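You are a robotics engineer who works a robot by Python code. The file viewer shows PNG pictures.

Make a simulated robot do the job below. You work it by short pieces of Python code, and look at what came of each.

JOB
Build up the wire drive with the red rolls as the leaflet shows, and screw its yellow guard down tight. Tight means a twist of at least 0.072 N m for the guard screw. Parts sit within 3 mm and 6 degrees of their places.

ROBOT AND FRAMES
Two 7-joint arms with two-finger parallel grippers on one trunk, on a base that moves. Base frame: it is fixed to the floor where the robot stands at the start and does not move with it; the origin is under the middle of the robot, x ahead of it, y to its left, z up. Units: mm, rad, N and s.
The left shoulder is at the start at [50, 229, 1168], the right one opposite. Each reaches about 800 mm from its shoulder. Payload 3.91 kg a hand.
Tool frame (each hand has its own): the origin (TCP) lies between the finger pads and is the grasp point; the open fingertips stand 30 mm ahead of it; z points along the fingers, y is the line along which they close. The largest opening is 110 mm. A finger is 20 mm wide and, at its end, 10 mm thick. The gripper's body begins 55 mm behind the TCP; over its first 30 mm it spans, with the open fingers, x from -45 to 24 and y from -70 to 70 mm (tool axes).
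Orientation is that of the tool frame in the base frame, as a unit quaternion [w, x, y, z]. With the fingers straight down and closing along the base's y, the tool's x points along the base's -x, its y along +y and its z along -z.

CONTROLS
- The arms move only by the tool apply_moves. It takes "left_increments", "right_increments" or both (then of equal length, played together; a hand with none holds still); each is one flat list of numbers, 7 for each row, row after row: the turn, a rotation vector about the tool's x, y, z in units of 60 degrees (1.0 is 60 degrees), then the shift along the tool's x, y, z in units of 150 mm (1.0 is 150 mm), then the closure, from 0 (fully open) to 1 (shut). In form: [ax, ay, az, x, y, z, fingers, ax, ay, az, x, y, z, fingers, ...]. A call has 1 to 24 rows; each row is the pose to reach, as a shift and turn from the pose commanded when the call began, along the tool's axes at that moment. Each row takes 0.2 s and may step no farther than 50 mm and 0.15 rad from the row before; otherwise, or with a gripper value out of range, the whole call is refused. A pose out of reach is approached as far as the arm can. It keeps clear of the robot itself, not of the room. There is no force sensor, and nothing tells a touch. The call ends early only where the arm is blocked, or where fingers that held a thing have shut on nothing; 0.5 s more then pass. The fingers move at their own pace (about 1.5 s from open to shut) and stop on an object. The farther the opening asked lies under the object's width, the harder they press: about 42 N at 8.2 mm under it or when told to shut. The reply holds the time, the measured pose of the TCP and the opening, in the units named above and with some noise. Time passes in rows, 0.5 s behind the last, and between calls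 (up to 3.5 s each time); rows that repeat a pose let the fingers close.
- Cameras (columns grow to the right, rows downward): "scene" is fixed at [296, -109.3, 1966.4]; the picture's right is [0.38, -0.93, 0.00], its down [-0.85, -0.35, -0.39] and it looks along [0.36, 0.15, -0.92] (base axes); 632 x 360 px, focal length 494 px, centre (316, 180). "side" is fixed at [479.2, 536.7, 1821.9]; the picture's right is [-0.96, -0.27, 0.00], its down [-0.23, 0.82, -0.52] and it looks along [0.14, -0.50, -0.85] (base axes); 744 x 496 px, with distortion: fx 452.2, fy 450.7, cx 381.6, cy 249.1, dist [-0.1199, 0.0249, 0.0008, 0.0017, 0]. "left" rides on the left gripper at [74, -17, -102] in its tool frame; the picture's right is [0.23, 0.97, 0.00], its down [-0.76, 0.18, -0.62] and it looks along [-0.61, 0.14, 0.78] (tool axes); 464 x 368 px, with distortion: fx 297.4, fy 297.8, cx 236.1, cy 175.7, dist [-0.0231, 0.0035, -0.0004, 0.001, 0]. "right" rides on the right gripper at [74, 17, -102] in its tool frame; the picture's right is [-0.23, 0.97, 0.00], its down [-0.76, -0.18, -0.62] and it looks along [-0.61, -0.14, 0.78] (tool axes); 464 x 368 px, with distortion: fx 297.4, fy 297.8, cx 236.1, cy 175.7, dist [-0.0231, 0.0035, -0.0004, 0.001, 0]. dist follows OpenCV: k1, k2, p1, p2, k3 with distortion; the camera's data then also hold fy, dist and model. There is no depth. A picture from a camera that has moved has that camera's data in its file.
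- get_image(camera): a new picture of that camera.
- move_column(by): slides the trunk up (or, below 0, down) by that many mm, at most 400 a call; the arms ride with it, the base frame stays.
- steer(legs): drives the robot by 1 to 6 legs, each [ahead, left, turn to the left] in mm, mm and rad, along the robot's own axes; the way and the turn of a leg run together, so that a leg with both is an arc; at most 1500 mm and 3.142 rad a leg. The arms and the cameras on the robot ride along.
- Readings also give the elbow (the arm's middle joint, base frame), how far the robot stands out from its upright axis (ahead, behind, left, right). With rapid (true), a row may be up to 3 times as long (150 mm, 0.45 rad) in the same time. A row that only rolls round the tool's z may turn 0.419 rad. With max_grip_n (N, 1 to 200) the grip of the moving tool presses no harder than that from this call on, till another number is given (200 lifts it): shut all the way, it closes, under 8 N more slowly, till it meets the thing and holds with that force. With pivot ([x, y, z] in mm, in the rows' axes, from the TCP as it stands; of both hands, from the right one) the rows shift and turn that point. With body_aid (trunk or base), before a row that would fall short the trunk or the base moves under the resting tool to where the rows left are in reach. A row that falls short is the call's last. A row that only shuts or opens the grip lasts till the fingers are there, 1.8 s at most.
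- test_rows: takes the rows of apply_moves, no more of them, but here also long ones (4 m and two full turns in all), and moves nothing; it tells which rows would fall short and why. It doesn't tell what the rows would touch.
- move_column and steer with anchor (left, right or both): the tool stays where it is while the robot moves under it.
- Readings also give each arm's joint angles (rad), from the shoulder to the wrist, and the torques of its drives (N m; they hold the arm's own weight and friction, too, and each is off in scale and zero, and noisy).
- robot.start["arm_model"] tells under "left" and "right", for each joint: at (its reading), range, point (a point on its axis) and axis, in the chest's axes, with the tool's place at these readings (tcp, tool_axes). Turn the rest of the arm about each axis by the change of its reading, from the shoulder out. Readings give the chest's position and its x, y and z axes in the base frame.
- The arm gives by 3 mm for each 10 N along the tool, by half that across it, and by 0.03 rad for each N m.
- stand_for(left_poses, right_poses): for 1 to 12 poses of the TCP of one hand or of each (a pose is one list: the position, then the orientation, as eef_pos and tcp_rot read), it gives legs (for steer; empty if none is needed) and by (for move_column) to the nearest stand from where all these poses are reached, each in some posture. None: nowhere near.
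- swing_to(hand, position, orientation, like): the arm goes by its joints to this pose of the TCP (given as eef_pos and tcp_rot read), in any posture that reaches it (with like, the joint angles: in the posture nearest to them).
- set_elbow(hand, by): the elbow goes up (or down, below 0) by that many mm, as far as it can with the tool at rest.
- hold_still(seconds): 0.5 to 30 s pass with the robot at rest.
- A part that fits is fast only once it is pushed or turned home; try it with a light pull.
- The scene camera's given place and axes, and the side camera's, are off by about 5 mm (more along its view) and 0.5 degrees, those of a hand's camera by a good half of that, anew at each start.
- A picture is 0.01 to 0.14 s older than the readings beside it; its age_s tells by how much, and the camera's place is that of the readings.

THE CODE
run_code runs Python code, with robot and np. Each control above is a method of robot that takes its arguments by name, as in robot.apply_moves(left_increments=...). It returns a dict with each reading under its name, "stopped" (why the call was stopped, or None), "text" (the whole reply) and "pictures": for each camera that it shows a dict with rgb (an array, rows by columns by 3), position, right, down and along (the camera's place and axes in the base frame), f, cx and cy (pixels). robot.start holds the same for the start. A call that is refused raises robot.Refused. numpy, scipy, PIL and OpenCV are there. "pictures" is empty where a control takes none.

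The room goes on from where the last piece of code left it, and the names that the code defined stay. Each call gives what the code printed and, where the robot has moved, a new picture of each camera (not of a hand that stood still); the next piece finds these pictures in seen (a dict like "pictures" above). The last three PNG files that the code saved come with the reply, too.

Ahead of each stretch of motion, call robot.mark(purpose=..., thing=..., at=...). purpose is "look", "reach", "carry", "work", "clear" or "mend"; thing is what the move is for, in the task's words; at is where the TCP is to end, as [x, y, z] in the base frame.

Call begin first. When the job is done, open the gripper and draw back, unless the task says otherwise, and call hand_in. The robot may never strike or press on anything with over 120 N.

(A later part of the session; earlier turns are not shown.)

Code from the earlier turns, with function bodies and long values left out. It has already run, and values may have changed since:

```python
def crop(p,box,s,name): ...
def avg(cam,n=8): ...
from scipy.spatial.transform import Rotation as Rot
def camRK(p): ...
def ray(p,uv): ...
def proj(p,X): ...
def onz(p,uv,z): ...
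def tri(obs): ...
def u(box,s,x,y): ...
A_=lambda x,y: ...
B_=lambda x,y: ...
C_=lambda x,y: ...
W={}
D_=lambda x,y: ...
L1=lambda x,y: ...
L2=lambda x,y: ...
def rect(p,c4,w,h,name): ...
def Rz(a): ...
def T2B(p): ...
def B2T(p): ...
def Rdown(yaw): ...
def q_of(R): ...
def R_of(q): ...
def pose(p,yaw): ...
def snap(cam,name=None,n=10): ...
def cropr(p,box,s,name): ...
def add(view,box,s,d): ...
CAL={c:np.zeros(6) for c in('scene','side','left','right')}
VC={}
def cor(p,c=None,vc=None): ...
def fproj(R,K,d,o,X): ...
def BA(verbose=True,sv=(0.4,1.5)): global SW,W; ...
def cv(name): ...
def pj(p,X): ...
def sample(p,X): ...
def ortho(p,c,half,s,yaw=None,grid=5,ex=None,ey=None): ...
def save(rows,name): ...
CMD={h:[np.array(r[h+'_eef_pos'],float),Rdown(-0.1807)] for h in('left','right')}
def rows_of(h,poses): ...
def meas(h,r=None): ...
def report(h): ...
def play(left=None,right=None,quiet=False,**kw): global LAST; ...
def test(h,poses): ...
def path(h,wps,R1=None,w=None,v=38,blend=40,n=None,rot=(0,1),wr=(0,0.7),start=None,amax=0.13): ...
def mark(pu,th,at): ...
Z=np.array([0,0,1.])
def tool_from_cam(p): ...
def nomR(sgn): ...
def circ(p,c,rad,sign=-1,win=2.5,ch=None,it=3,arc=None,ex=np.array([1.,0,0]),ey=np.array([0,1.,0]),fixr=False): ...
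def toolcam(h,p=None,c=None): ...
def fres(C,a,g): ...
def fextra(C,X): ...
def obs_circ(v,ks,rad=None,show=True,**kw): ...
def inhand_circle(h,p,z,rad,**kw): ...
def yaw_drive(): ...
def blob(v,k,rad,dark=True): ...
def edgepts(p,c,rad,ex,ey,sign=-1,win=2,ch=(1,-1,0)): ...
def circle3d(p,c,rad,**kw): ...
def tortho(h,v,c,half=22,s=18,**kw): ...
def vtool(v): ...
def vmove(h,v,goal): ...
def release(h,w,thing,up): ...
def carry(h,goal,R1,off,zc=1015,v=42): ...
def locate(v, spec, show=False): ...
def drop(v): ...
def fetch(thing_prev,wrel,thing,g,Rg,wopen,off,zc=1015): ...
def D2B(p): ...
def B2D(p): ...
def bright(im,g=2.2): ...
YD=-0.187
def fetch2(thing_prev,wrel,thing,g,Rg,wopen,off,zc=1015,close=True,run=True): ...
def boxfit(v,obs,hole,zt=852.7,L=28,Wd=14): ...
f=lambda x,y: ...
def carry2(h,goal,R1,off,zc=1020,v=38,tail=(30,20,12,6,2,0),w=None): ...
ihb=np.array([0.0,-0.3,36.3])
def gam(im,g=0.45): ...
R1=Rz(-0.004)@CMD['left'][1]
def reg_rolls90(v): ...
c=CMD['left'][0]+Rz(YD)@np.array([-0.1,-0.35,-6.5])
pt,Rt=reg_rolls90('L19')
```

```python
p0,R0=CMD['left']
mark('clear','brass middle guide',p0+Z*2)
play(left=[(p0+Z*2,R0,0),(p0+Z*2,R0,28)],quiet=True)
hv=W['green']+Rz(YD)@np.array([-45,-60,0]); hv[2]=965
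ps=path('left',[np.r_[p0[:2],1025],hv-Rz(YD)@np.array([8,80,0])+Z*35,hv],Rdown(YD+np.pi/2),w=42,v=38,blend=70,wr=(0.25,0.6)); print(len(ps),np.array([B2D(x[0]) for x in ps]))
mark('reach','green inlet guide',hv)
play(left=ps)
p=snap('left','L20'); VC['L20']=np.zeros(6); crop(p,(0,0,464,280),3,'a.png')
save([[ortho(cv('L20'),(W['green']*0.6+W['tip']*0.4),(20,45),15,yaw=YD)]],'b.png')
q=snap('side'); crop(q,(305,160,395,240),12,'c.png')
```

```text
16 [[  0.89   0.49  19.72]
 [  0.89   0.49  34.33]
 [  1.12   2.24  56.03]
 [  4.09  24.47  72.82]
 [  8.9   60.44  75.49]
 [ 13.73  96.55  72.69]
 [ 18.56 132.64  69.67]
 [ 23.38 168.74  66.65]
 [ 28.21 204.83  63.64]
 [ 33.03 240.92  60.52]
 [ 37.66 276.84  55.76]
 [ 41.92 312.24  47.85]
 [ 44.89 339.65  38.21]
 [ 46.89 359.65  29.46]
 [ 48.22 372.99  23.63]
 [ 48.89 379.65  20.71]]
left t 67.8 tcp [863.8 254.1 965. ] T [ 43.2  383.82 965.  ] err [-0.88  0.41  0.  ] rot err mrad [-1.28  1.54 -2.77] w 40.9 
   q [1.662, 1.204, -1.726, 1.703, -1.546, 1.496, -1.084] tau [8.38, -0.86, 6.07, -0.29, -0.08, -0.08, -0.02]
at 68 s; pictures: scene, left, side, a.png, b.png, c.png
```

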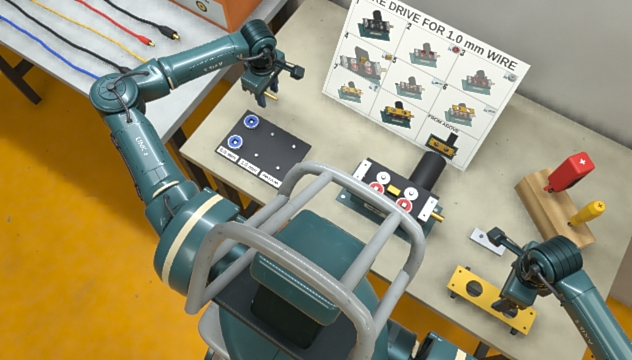

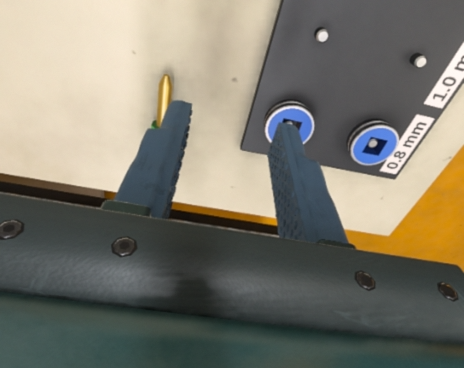

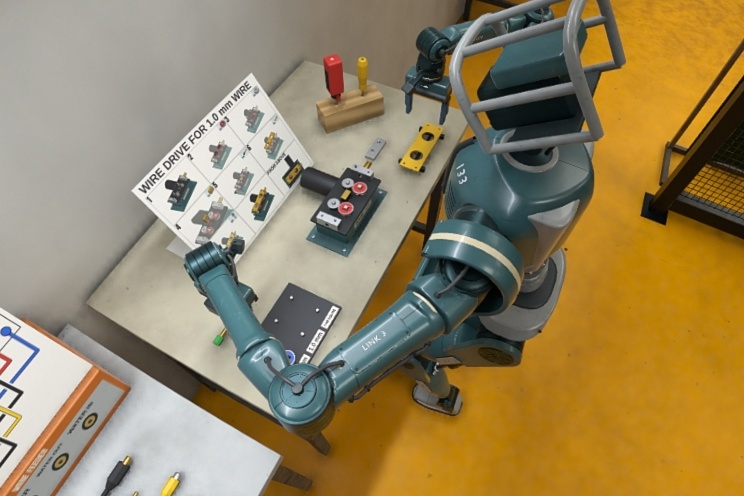

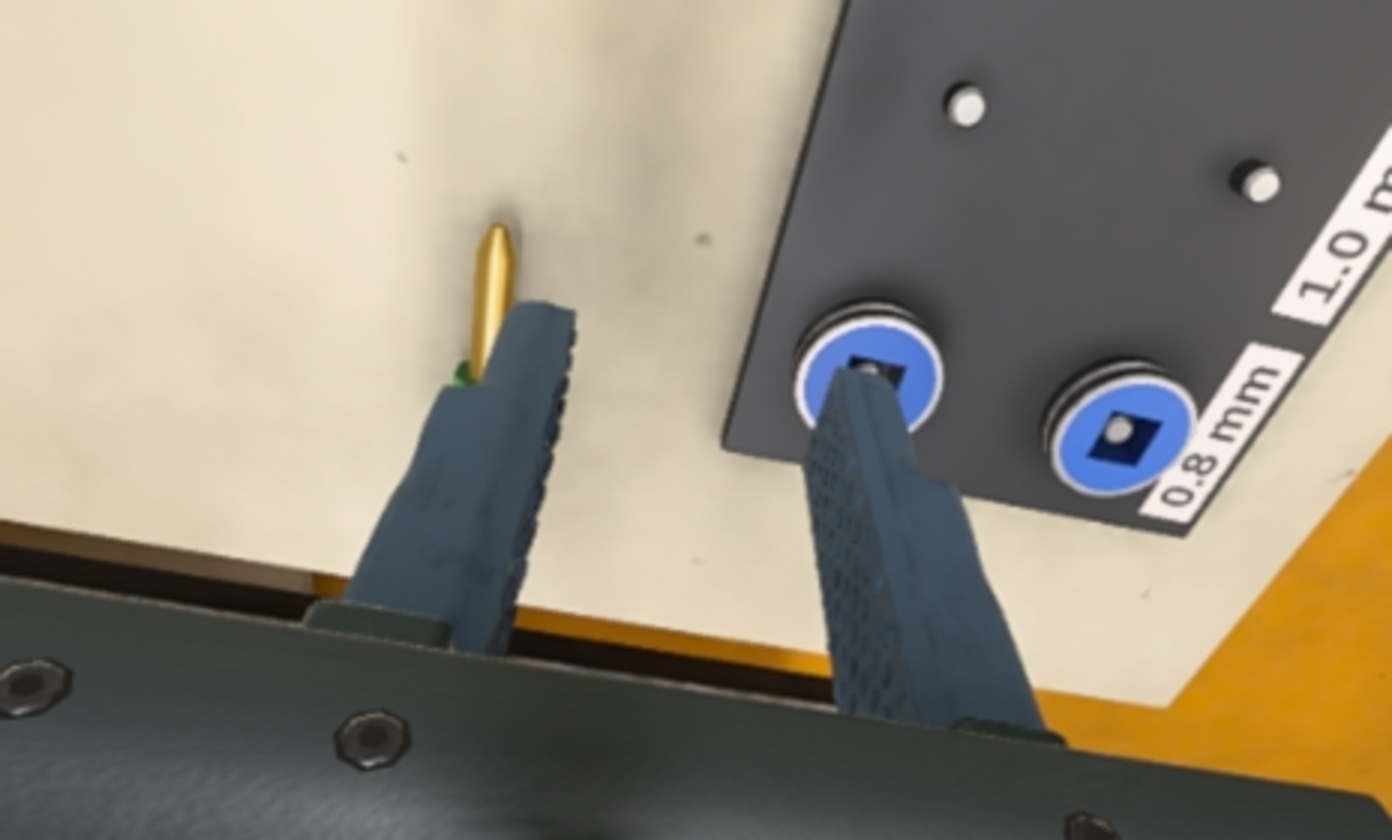

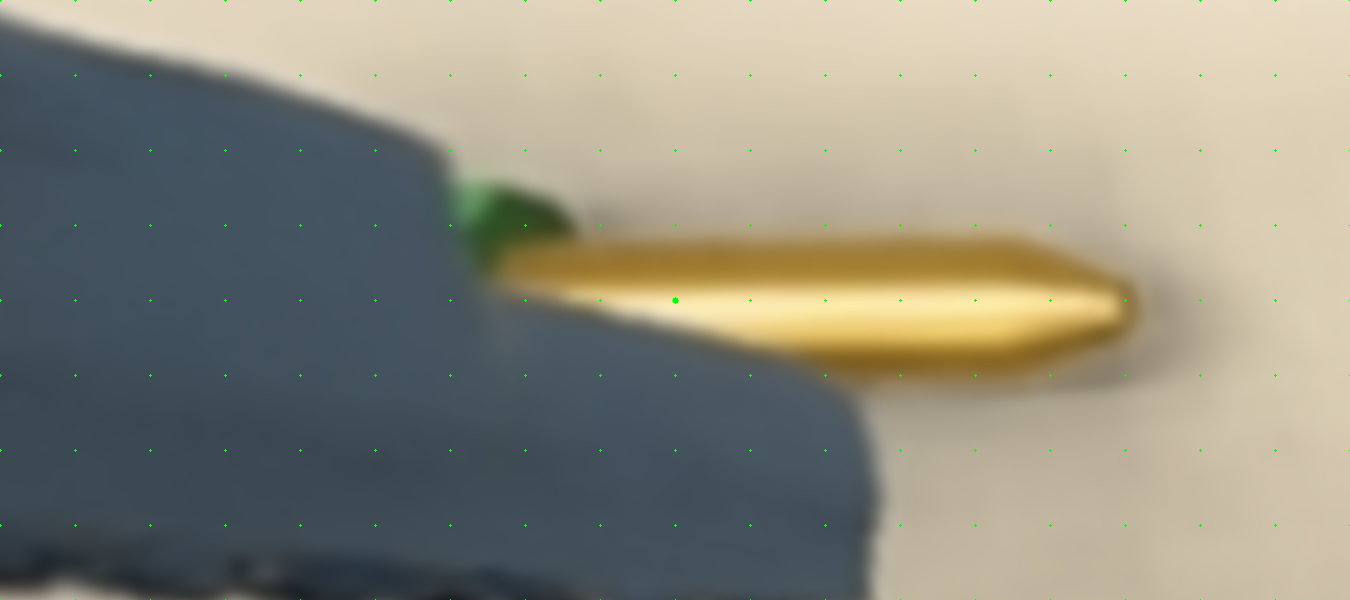

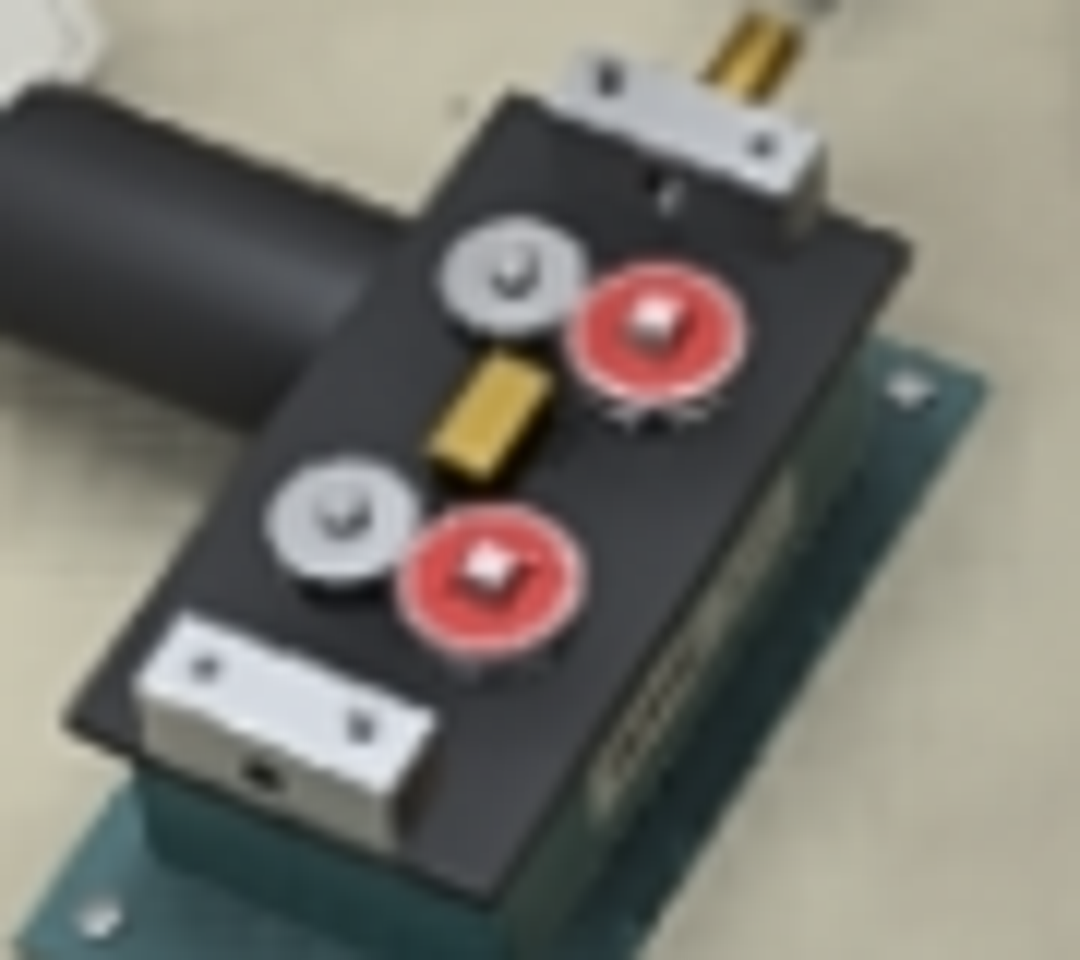

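```python
obs_circ('L20',['blue_n']); obs_circ('L20',['blue_f'],arc=np.arange(170,400,3.)); add('L20',(0,0),3,dict(brd_fl=(724,449),brd_nl=(1183,539)))
locate('L20',[])
gg=(W['green']*0.6+W['tip']*0.4)+Rz(YD)@np.array([-1,23,0]); gg[2]=886.5; Rg=Rdown(YD+np.radians(91.5))
mark('reach','green inlet guide',gg+Z*24)
play(left=path('left',[gg+Z*50,gg+Z*24],Rg,v=22,blend=30))
p=snap('left','L21'); VC['L21']=np.zeros(6); crop(p,(0,0,464,280),3,'a.png')
save([[ortho(cv(v),(W['green']*0.6+W['tip']*0.4),(16,45),15,yaw=YD)] for v in('L20','L21')],'b.png')
```

```text
L20 blue_n [752.32 301.53 870.18] [-0.62  0.84  0.  ] 18.48 0.1 75
L20 blue_f [821.19 288.52 869.84] [-0.48  0.78  0.  ] 18.3 0.05 77
view L20 corr [-0.16 -0.34  0.01 -1.96  1.16  0.84] tool [865.15 254.34 965.09] tool-cmd [0.47 0.65 0.09] rot [  -4.7     3.32 1380.03]
left t 69.6 tcp [919.6 308.6 910.3] T [ 87.89 447.75 910.3 ] err [-0.81  1.18 -0.2 ] rot err mrad [-1.98 -6.93 -3.35] w 40.9 
   q [1.552, 1.11, -1.77, 1.353, -1.532, 1.353, -1.316] tau [9.14, 0.74, 5.81, -0.46, -0.01, -0.06, -0.03]
at 70 s; pictures: scene, left, side, a.png, b.png
```

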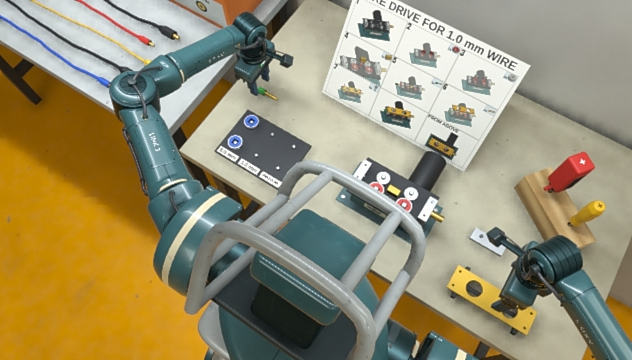

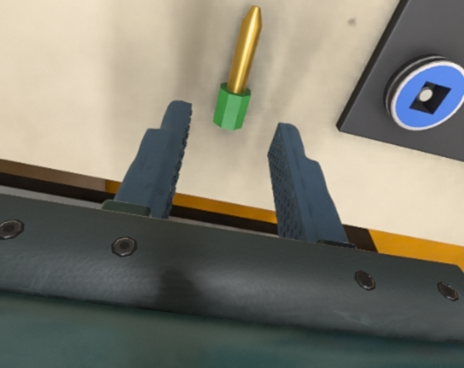

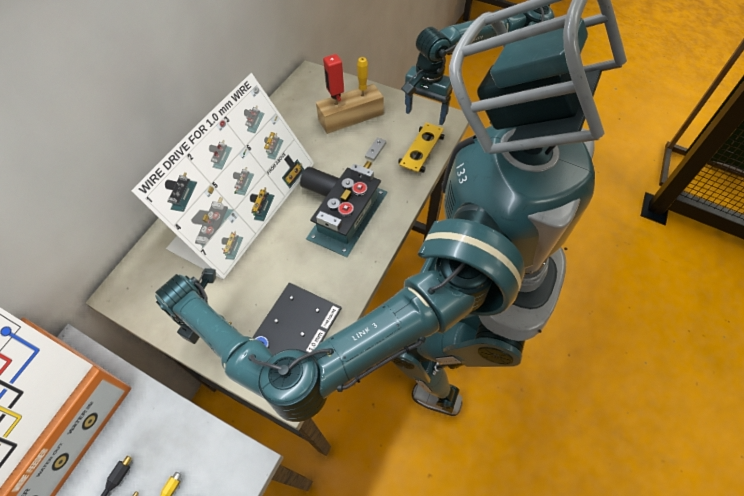

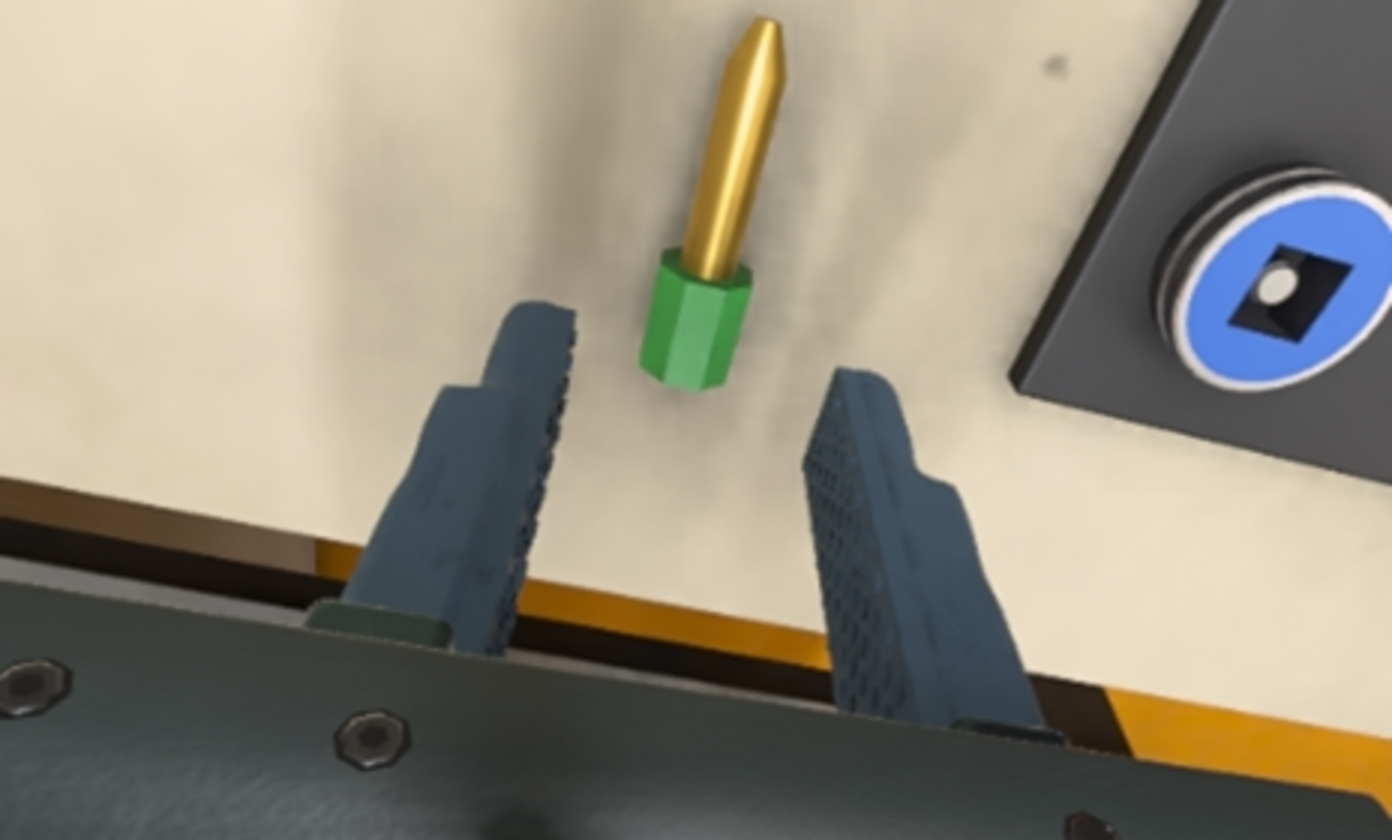

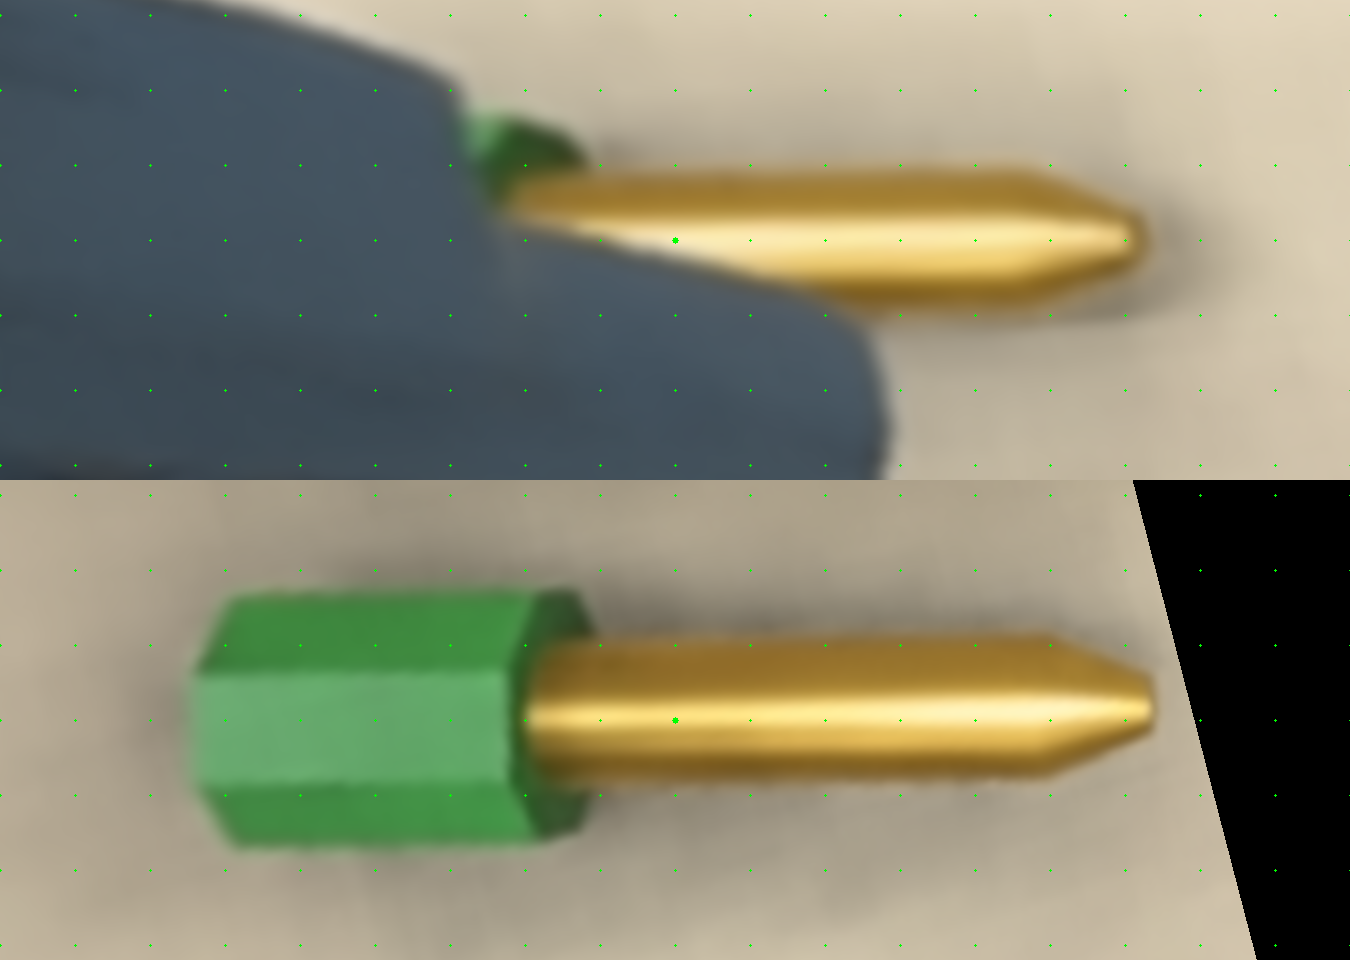

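```python
obs_circ('L21',['blue_f']); add('L21',(0,0),3,dict(brd_fl=(1019,393)))
add('L21',(0,0),3,dict(tip2=(768,19),spot=(1055,66))); add('L20',(0,0),3,dict(tip2=(498,224),spot=(703,239)))
BA(False,sv=(0.6,2)); DC=(W['hole_nr']+W['hole_fl'])/2
print(W['tip2'],SW['tip2'],W['spot'],W['brd_fl'],W['blue_f'])
pt,Rt=vtool('L21'); print(pt,pt-CMD['left'][0])
save([[tortho('left','L21',[20,0,pt[2]-861],(40,20),13)]],'a.png')
c=CMD['left'][0]+Rg@np.array([1.0,-1.0,0]); c[2]+=885.8-pt[2]
mark('reach','green inlet guide',c)
play(left=path('left',[c],v=10)+[(c,Rg,0)],max_grip_n=200)
p=snap('left','L22'); print(tool_from_cam(p)[0])
save([[tortho('left','L21',[20,0,pt[2]-861],(40,20),13),tortho('left','L22',[20,0,25],(40,20),13)]],'a.png')
```

```text
L21 blue_f [821.06 286.23 869.84] [-0.61 -1.52  0.  ] 18.65 0.09 71
[912.15 254.56 858.23] [0.5  0.49 1.46] [863.95 259.34 850.28] [856.19 315.75 857.67] [821.54 287.33 870.22]
[919.82 306.37 910.87] [-0.59 -1.05  0.37]
left t 71.5 tcp [919.2 307.5 886.1] T [ 87.7  446.59 886.1 ] err [-2.04  1.23  0.67] rot err mrad [-1.75 -4.12 -4.88] w 15.3 
   q [1.499, 1.089, -1.777, 1.323, -1.538, 1.299, -1.323] tau [9.4, 0.74, 5.73, -0.47, 0.07, -0.02, 0.01]
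[920.38 306.82 885.22]
at 72 s; pictures: scene, left, side, a.png
```

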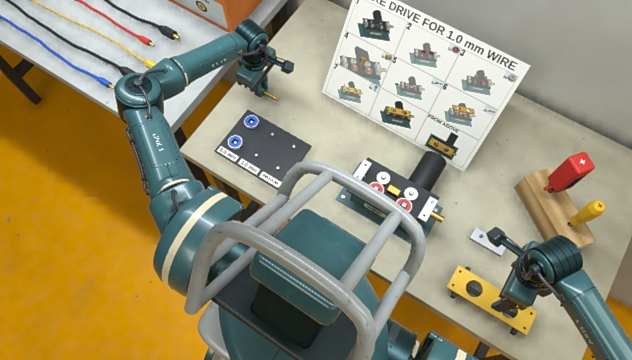

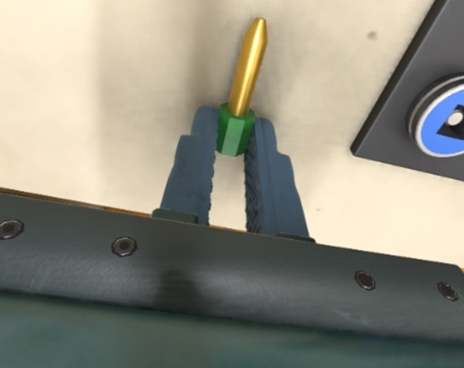

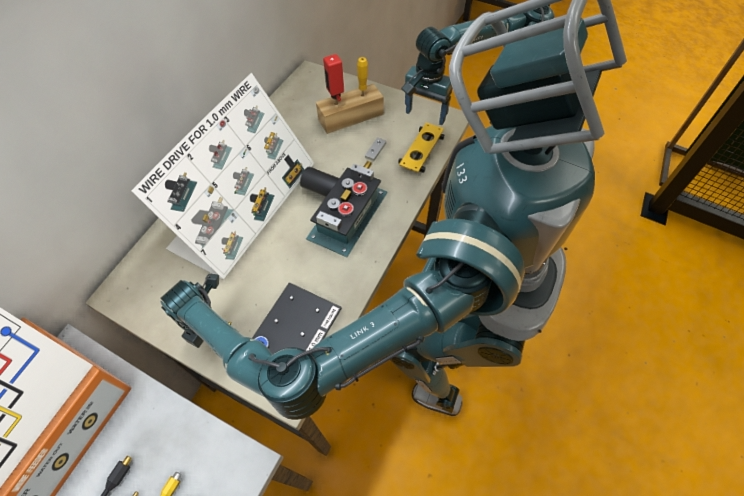

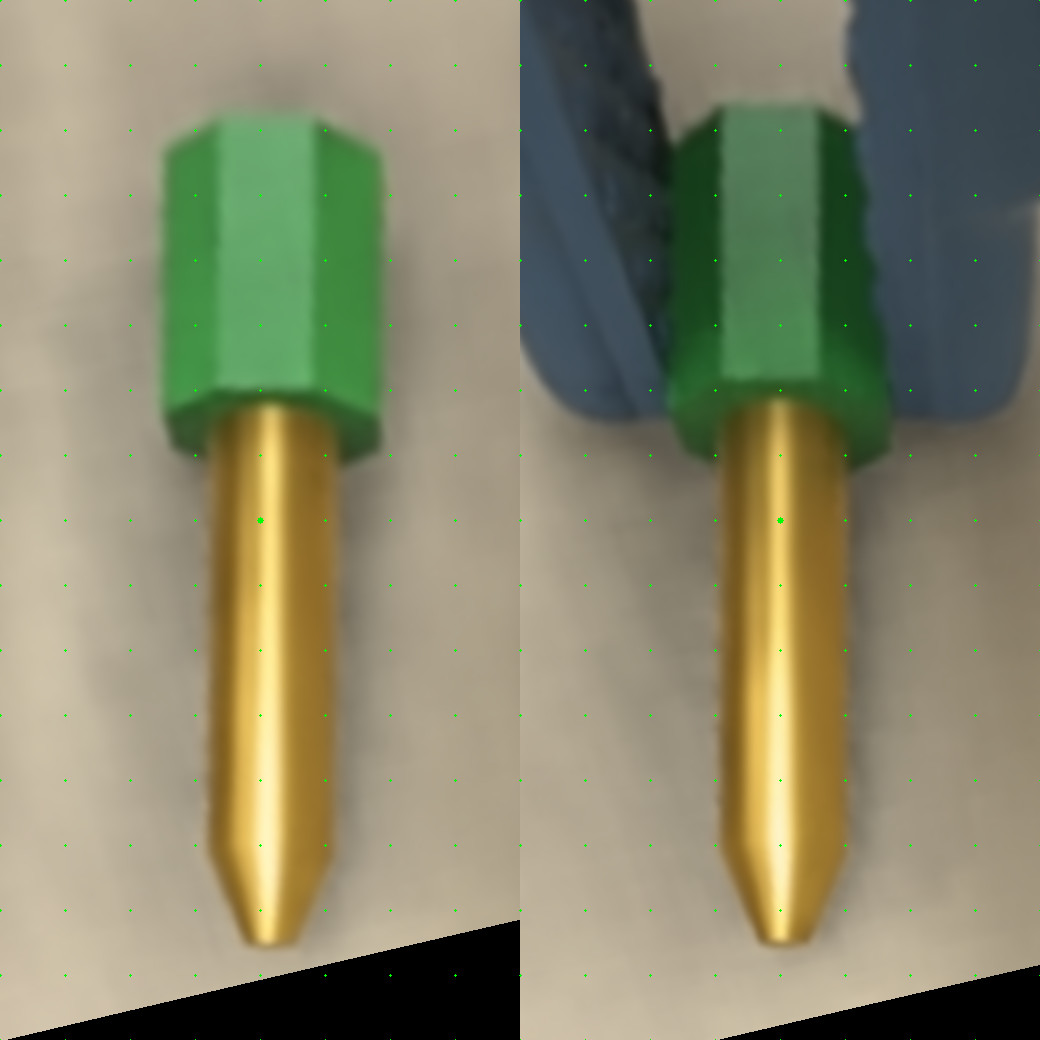

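```python
EX,EY=Rz(YD)[:,0],Rz(YD)[:,1]
save([[gam(ortho(cv(v),D2B([0,yy,-14]),(16,16),12,ex=Z,ey=-EX,grid=5),0.6) for v,yy in vs] for vs in((('L4',74.8),('L3',74.8),('L10',74.8)),(('L6',-74.8),('L12',-74.8),('SD',94.8)))],'b.png')
ihg=np.array([52.5,-0.35,25.6]); R1=Rdown(YD+np.pi/2)
hv=D2B([0,103,-13.8])-R1@ihg
ps=carry2('left',hv,R1,np.array([-0.8,-0.2,0.5]),zc=985,tail=(14,7,2,0),v=36); print(len(ps),np.array([B2D(x[0]+x[1]@ihg) for x in ps]))
```

```text
18 [[ 96.23 389.34 -77.12]
 [ 96.23 389.34 -62.85]
 [ 96.21 389.34 -41.44]
 [ 94.79 385.4  -13.46]
 [ 86.67 361.17  10.09]
 [ 75.63 328.11  17.14]
 [ 64.33 294.23  18.43]
 [ 53.02 260.35  19.55]
 [ 41.72 226.47  20.66]
 [ 30.41 192.59  21.77]
 [ 19.11 158.71  22.8 ]
 [ 10.06 131.6   22.48]
 [  3.41 111.44  19.95]
 [  0.75 103.35  10.84]
 [  0.75 103.35  -0.3 ]
 [  0.75 103.35  -7.3 ]
 [  0.75 103.35 -12.3 ]
 [  0.75 103.35 -14.3 ]]
at 72 s; pictures: b.png
```

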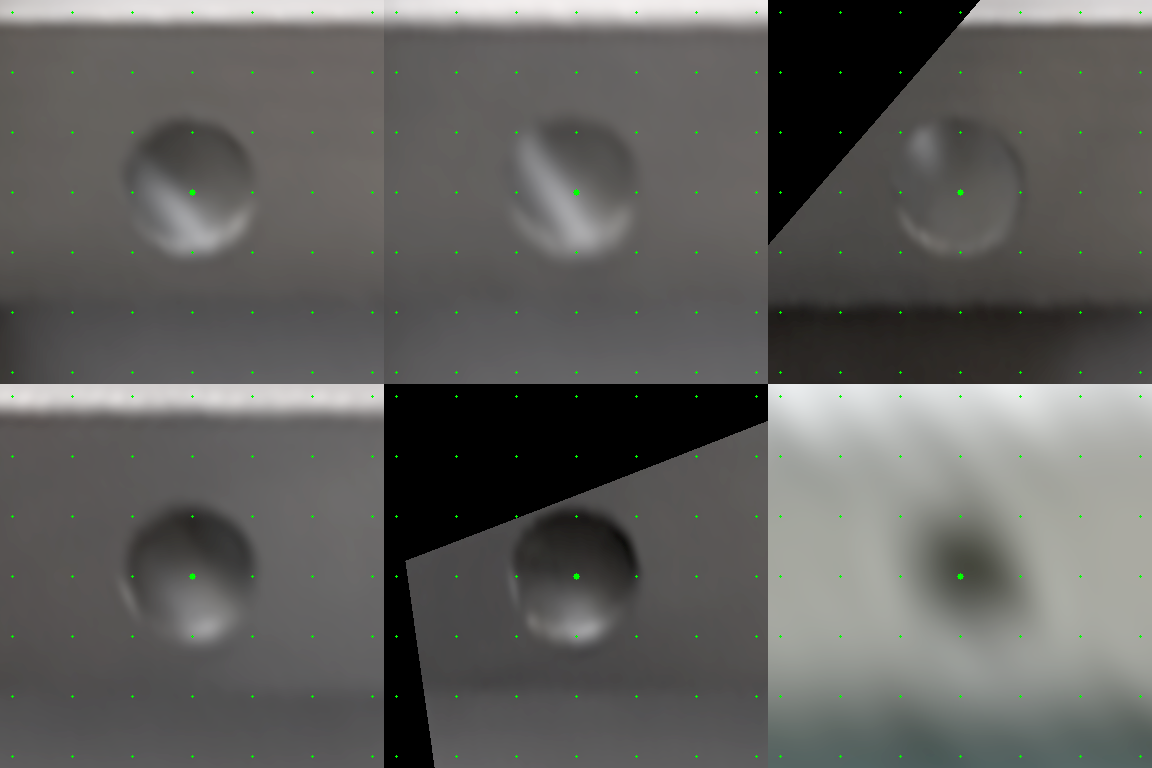

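```python
off=np.array([-0.8,-0.2,0.0]); hv=D2B([0,100,-13.7])-R1@ihg; c=hv-off; p0=CMD['left'][0]
ps=path('left',[np.r_[p0[:2],c[2]+3],c+EY*75+Z*3,c+EY*14],R1,v=34,blend=60,rot=(0.1,0.8))
ps=ps[:-1]+[(c+EY*y,R1,0) for y in(13,7,2.5,0)]
mark('carry','green inlet guide',hv)
play(left=ps)
p=snap('left','L23'); VC['L23']=np.zeros(6); pt,Rt=vtool('L23'); print(pt-CMD['left'][0],B2D(pt+Rt@ihg))
crop(p,(0,0,464,280),3,'a.png')
save([[tortho('left','L22',[20,0,25],(40,20),13),tortho('left','L23',[20,0,25],(40,20),13)]],'b.png')
q=snap('scene','SC2');q2=snap('side','SD2')
save([[ortho(cor(x),D2B([0,115,-13.7]),(35,50),7,yaw=YD,grid=10) for x in(q,q2)]],'c.png')
```

```text
left t 75.4 tcp [773.1  40.6 954.3] T [ -6.23 157.18 954.3 ] err [-1.95  0.77 -1.69] rot err mrad [ 1.28 -1.54  5.68] w 15.2 
   q [1.656, 0.778, -1.745, 2.016, -1.567, 1.442, -0.34] tau [9.13, -0.6, 6.02, -0.53, 0.04, -0.03, 0.01]
[ 0.2   0.47 -0.2 ] [  1.09 100.85 -13.91]
at 75 s; pictures: scene, left, side, a.png, b.png, c.png
```

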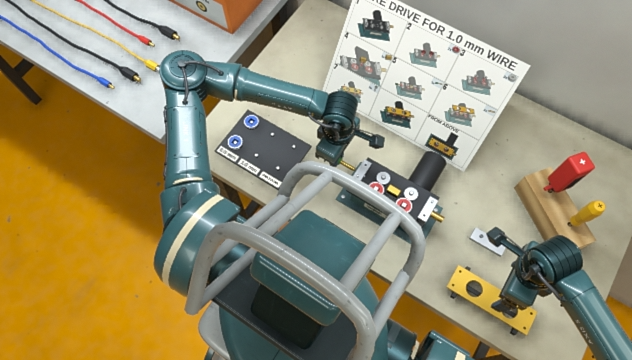

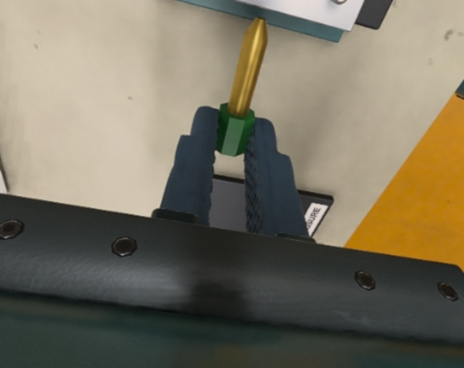

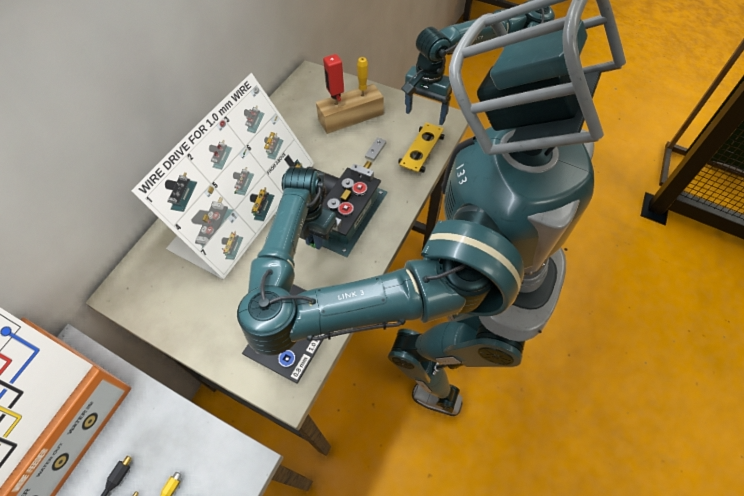

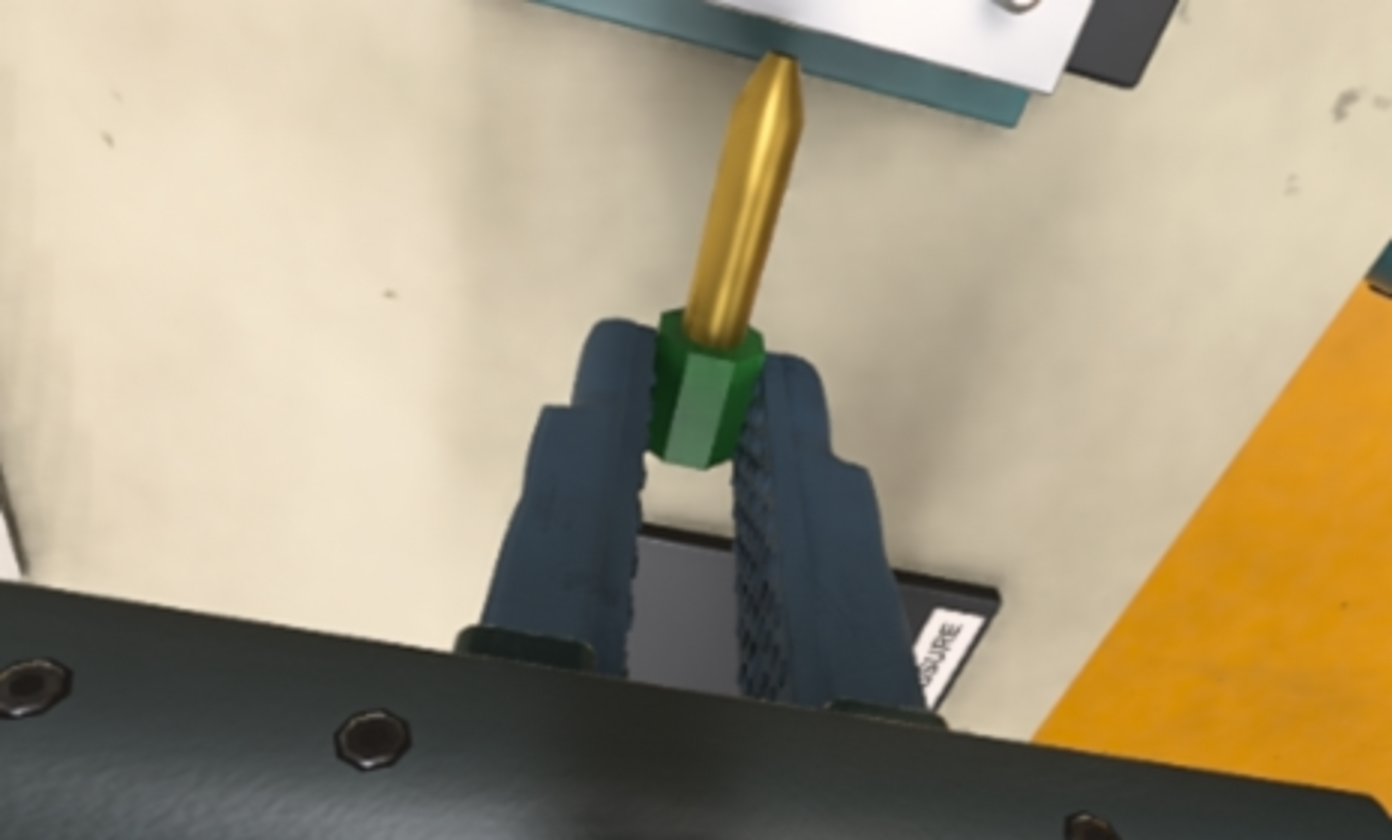

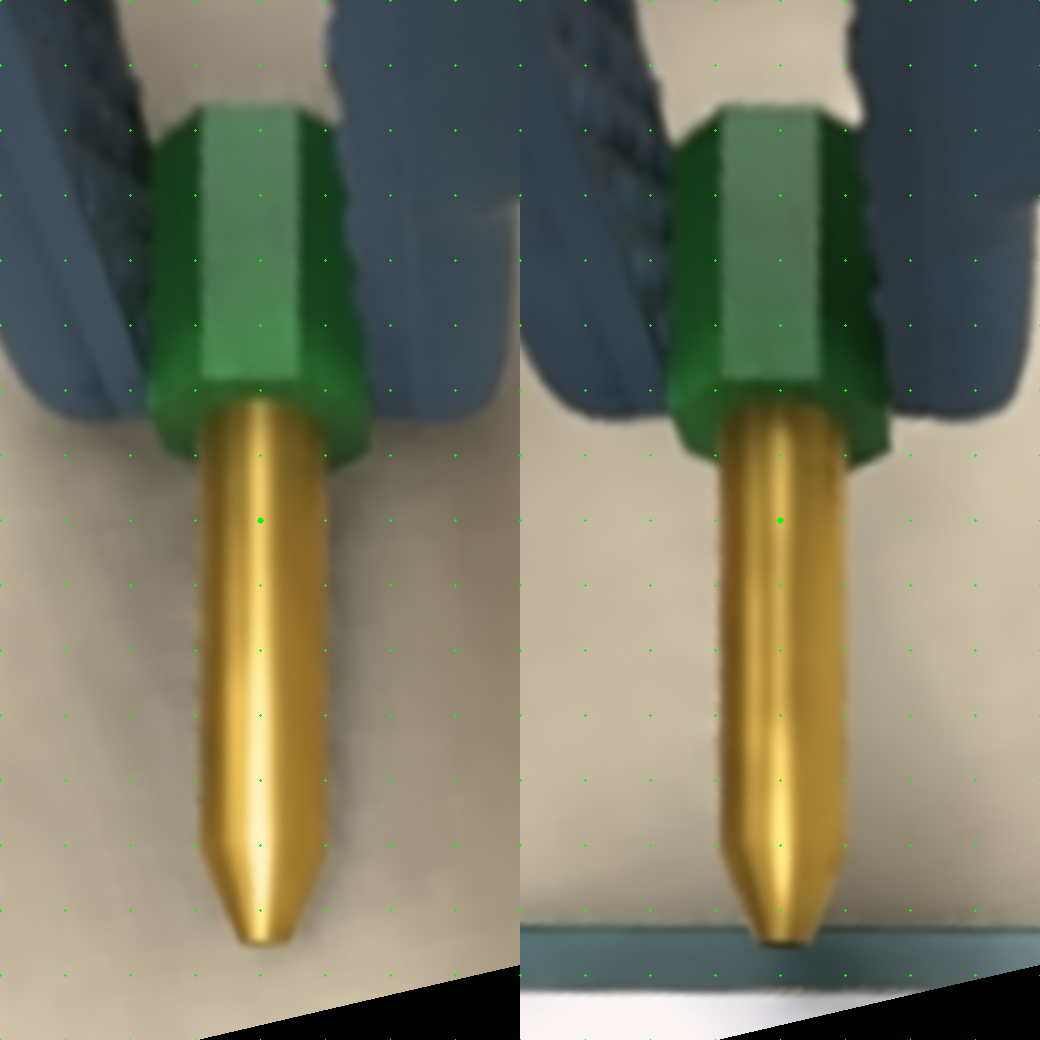

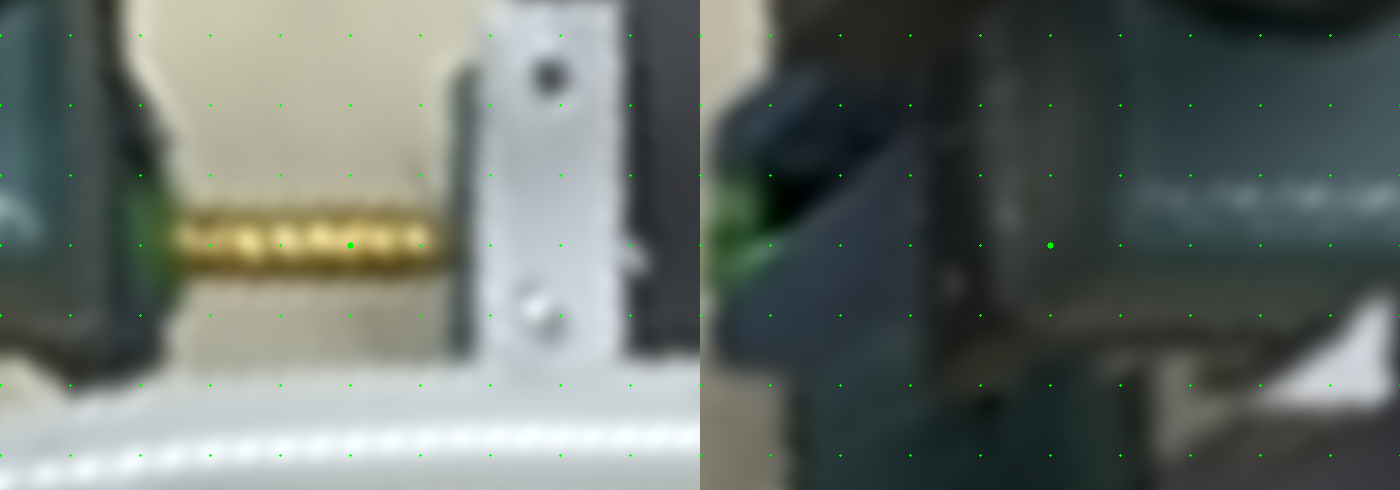

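```python
add('L23',(0,0),3,dict(blkL_no=(1052,95),top_nl=(1137,89),base_nl=(1015,128),brd_nr=(1003,603)))
pt,Rt=locate('L23',[]); e=B2D(pt+Rt@ihg); print(e)
assert abs(e[0])<2 and abs(e[2]+13.7)<2
c0=CMD['left'][0]+Rz(YD)@np.array([-e[0]*0.8,0,-13.7-e[2]]); R1=Rz(-0.002)@CMD['left'][1]
full=e[1]-55
mark('work','green inlet guide',c0-EY*full)
play(left=[(c0-EY*y,R1,0) for y in(2,5,8,11,14,18,23,28,33)])
p=snap('left','L24'); VC['L24']=np.zeros(6); pt,Rt=locate('L24',[('hole_fl',2.6,1)]); print(B2D(pt+Rt@ihg))
crop(p,(0,0,464,280),3,'a.png')
save([[tortho('left','L23',[20,0,25],(40,20),13),tortho('left','L24',[20,0,25],(40,20),13)]],'b.png')
```

```text
view L23 corr [ 0.5  -0.65  0.12 -3.24  2.99 -0.81] tool [775.15  39.54 955.05] tool-cmd [ 0.11 -0.29 -0.94] rot [  -5.18   -0.76 1384.92]
[  1.07 100.01 -14.5 ]
left t 77.7 tcp [767.9   8.6 956.7] T [ -5.39 124.77 956.7 ] err [-0.17  1.03 -0.09] rot err mrad [ 2.55 -3.08 -0.77] w 15.2 
   q [1.648, 0.677, -1.73, 1.99, -1.562, 1.447, -0.272] tau [9.17, 0.38, 5.79, 0.19, 0.14, -0.01, -0.01]
   hole_fl [-0.    0.01  0.  ] 2.78 0.01 90
view L24 corr [-0.07 -0.28 -0.11 -0.38  0.1  -0.  ] tool [767.98   7.52 956.49] tool-cmd [-0.09 -0.05 -0.3 ] rot [  -1.87   -1.82 1382.57]
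[ -0.19  67.29 -13.21]
at 78 s; pictures: scene, left, side, a.png, b.png
```

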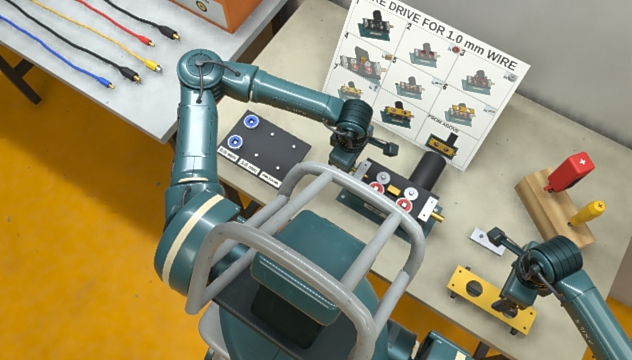

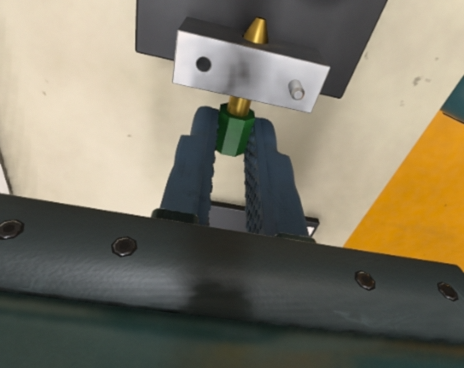

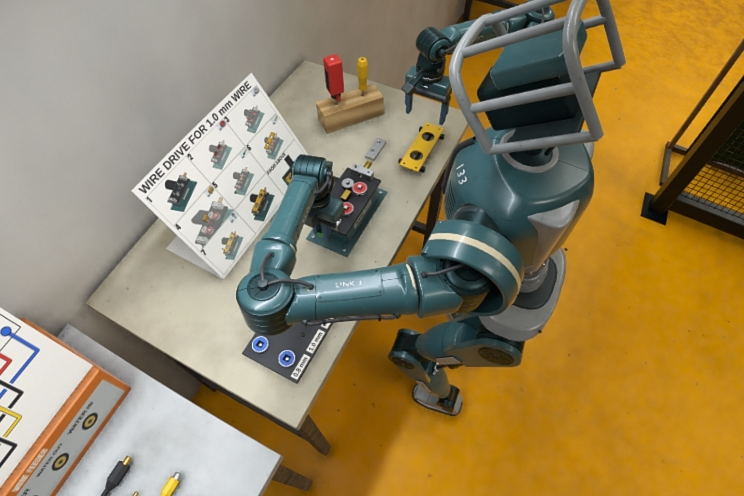

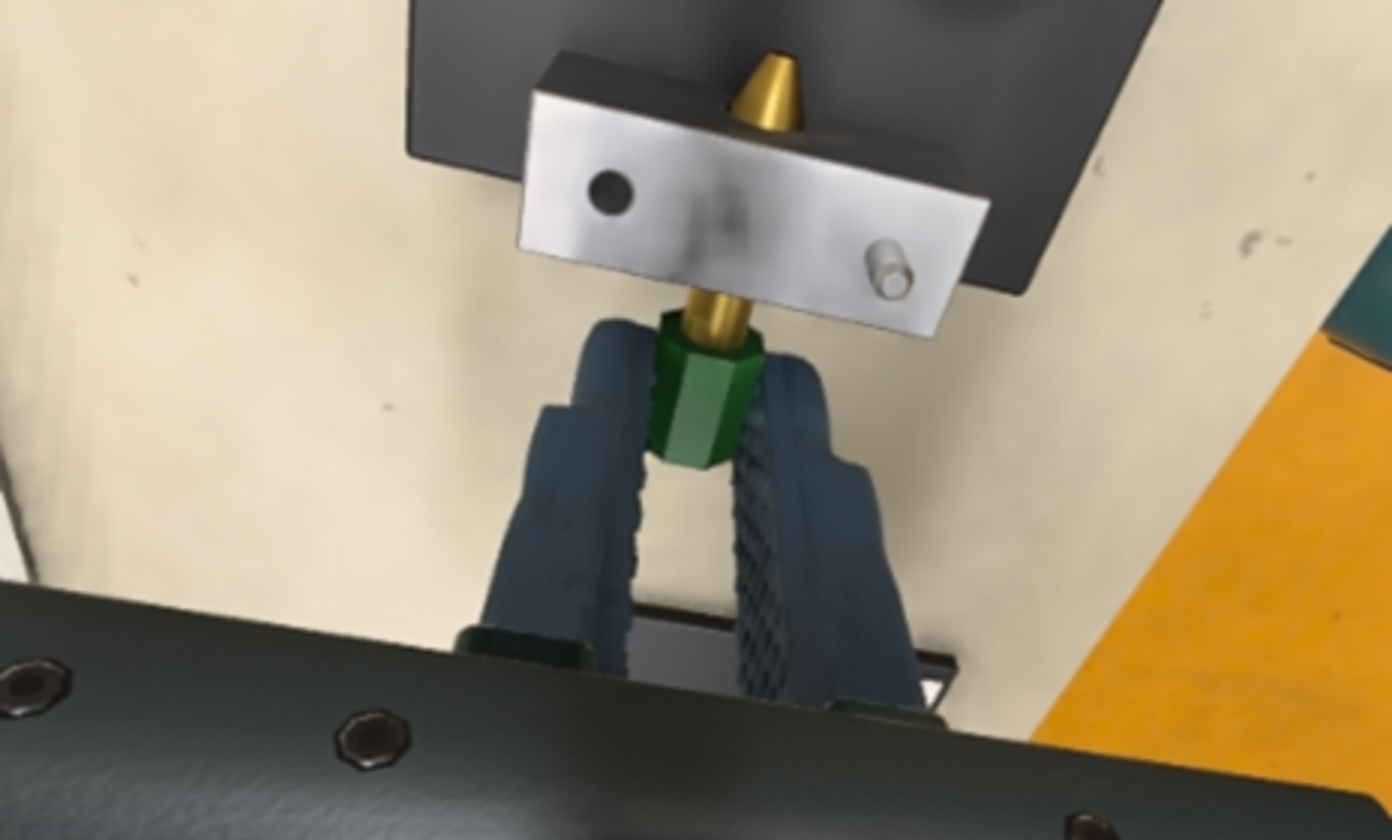

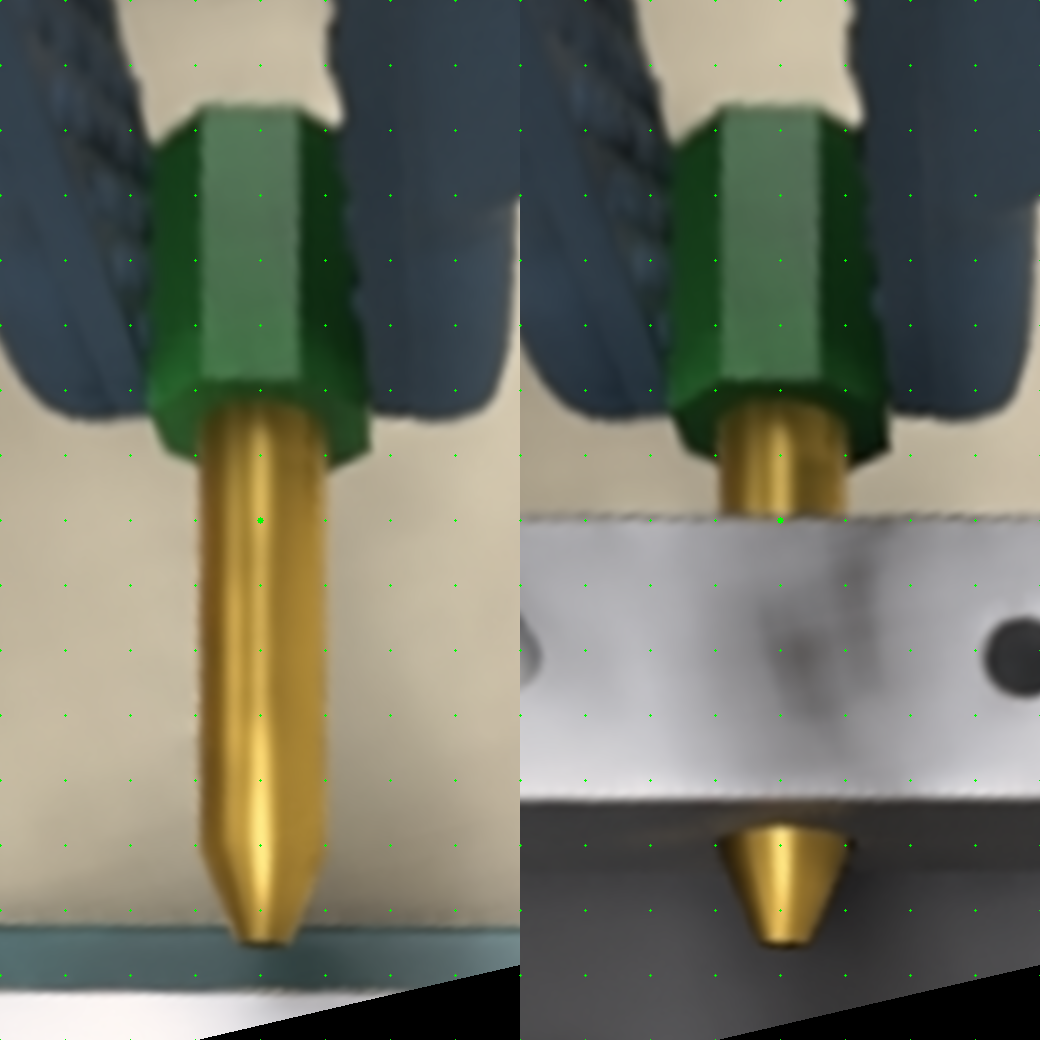

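```python
c0=CMD['left'][0].copy()
mark('work','green inlet guide',c0-EY*12.5)
play(left=[(c0-EY*y,R1,0) for y in(4,8,11,13,14.5,15.3)])
def chk(v):
    p=snap('left',v); VC[v]=np.zeros(6); pt,Rt=locate(v,[('hole_fl',2.7,1)]); print('tip',B2D(pt+Rt@ihg)); return p
p=chk('L25'); crop(p,(0,0,464,280),3,'a.png')
save([[tortho('left','L24',[20,0,25],(40,20),13),tortho('left','L25',[20,0,25],(40,20),13)]],'b.png')
```

```text
left t 78.9 tcp [764.8  -4.5 957. ] T [ -6.   111.33 957.  ] err [-0.43  2.96  0.21] rot err mrad [ 5.36 -3.35  2.05] w 15.2 
   q [1.644, 0.634, -1.724, 1.972, -1.562, 1.452, -0.243] tau [9.3, -3.67, 6.58, 0.47, 0.88, -1.18, 0.01]
   hole_fl [0.03 0.   0.  ] 2.73 0.01 90
view L25 corr [ 0.72 -0.03  0.07 -0.02 -0.84 -0.23] tool [765.51  -5.11 957.7 ] tool-cmd [0.29 2.35 0.91] rot [   1.88   -3.9  1383.82]
tip [ -0.24  54.51 -12.19]
at 79 s; pictures: scene, left, side, a.png, b.png
```

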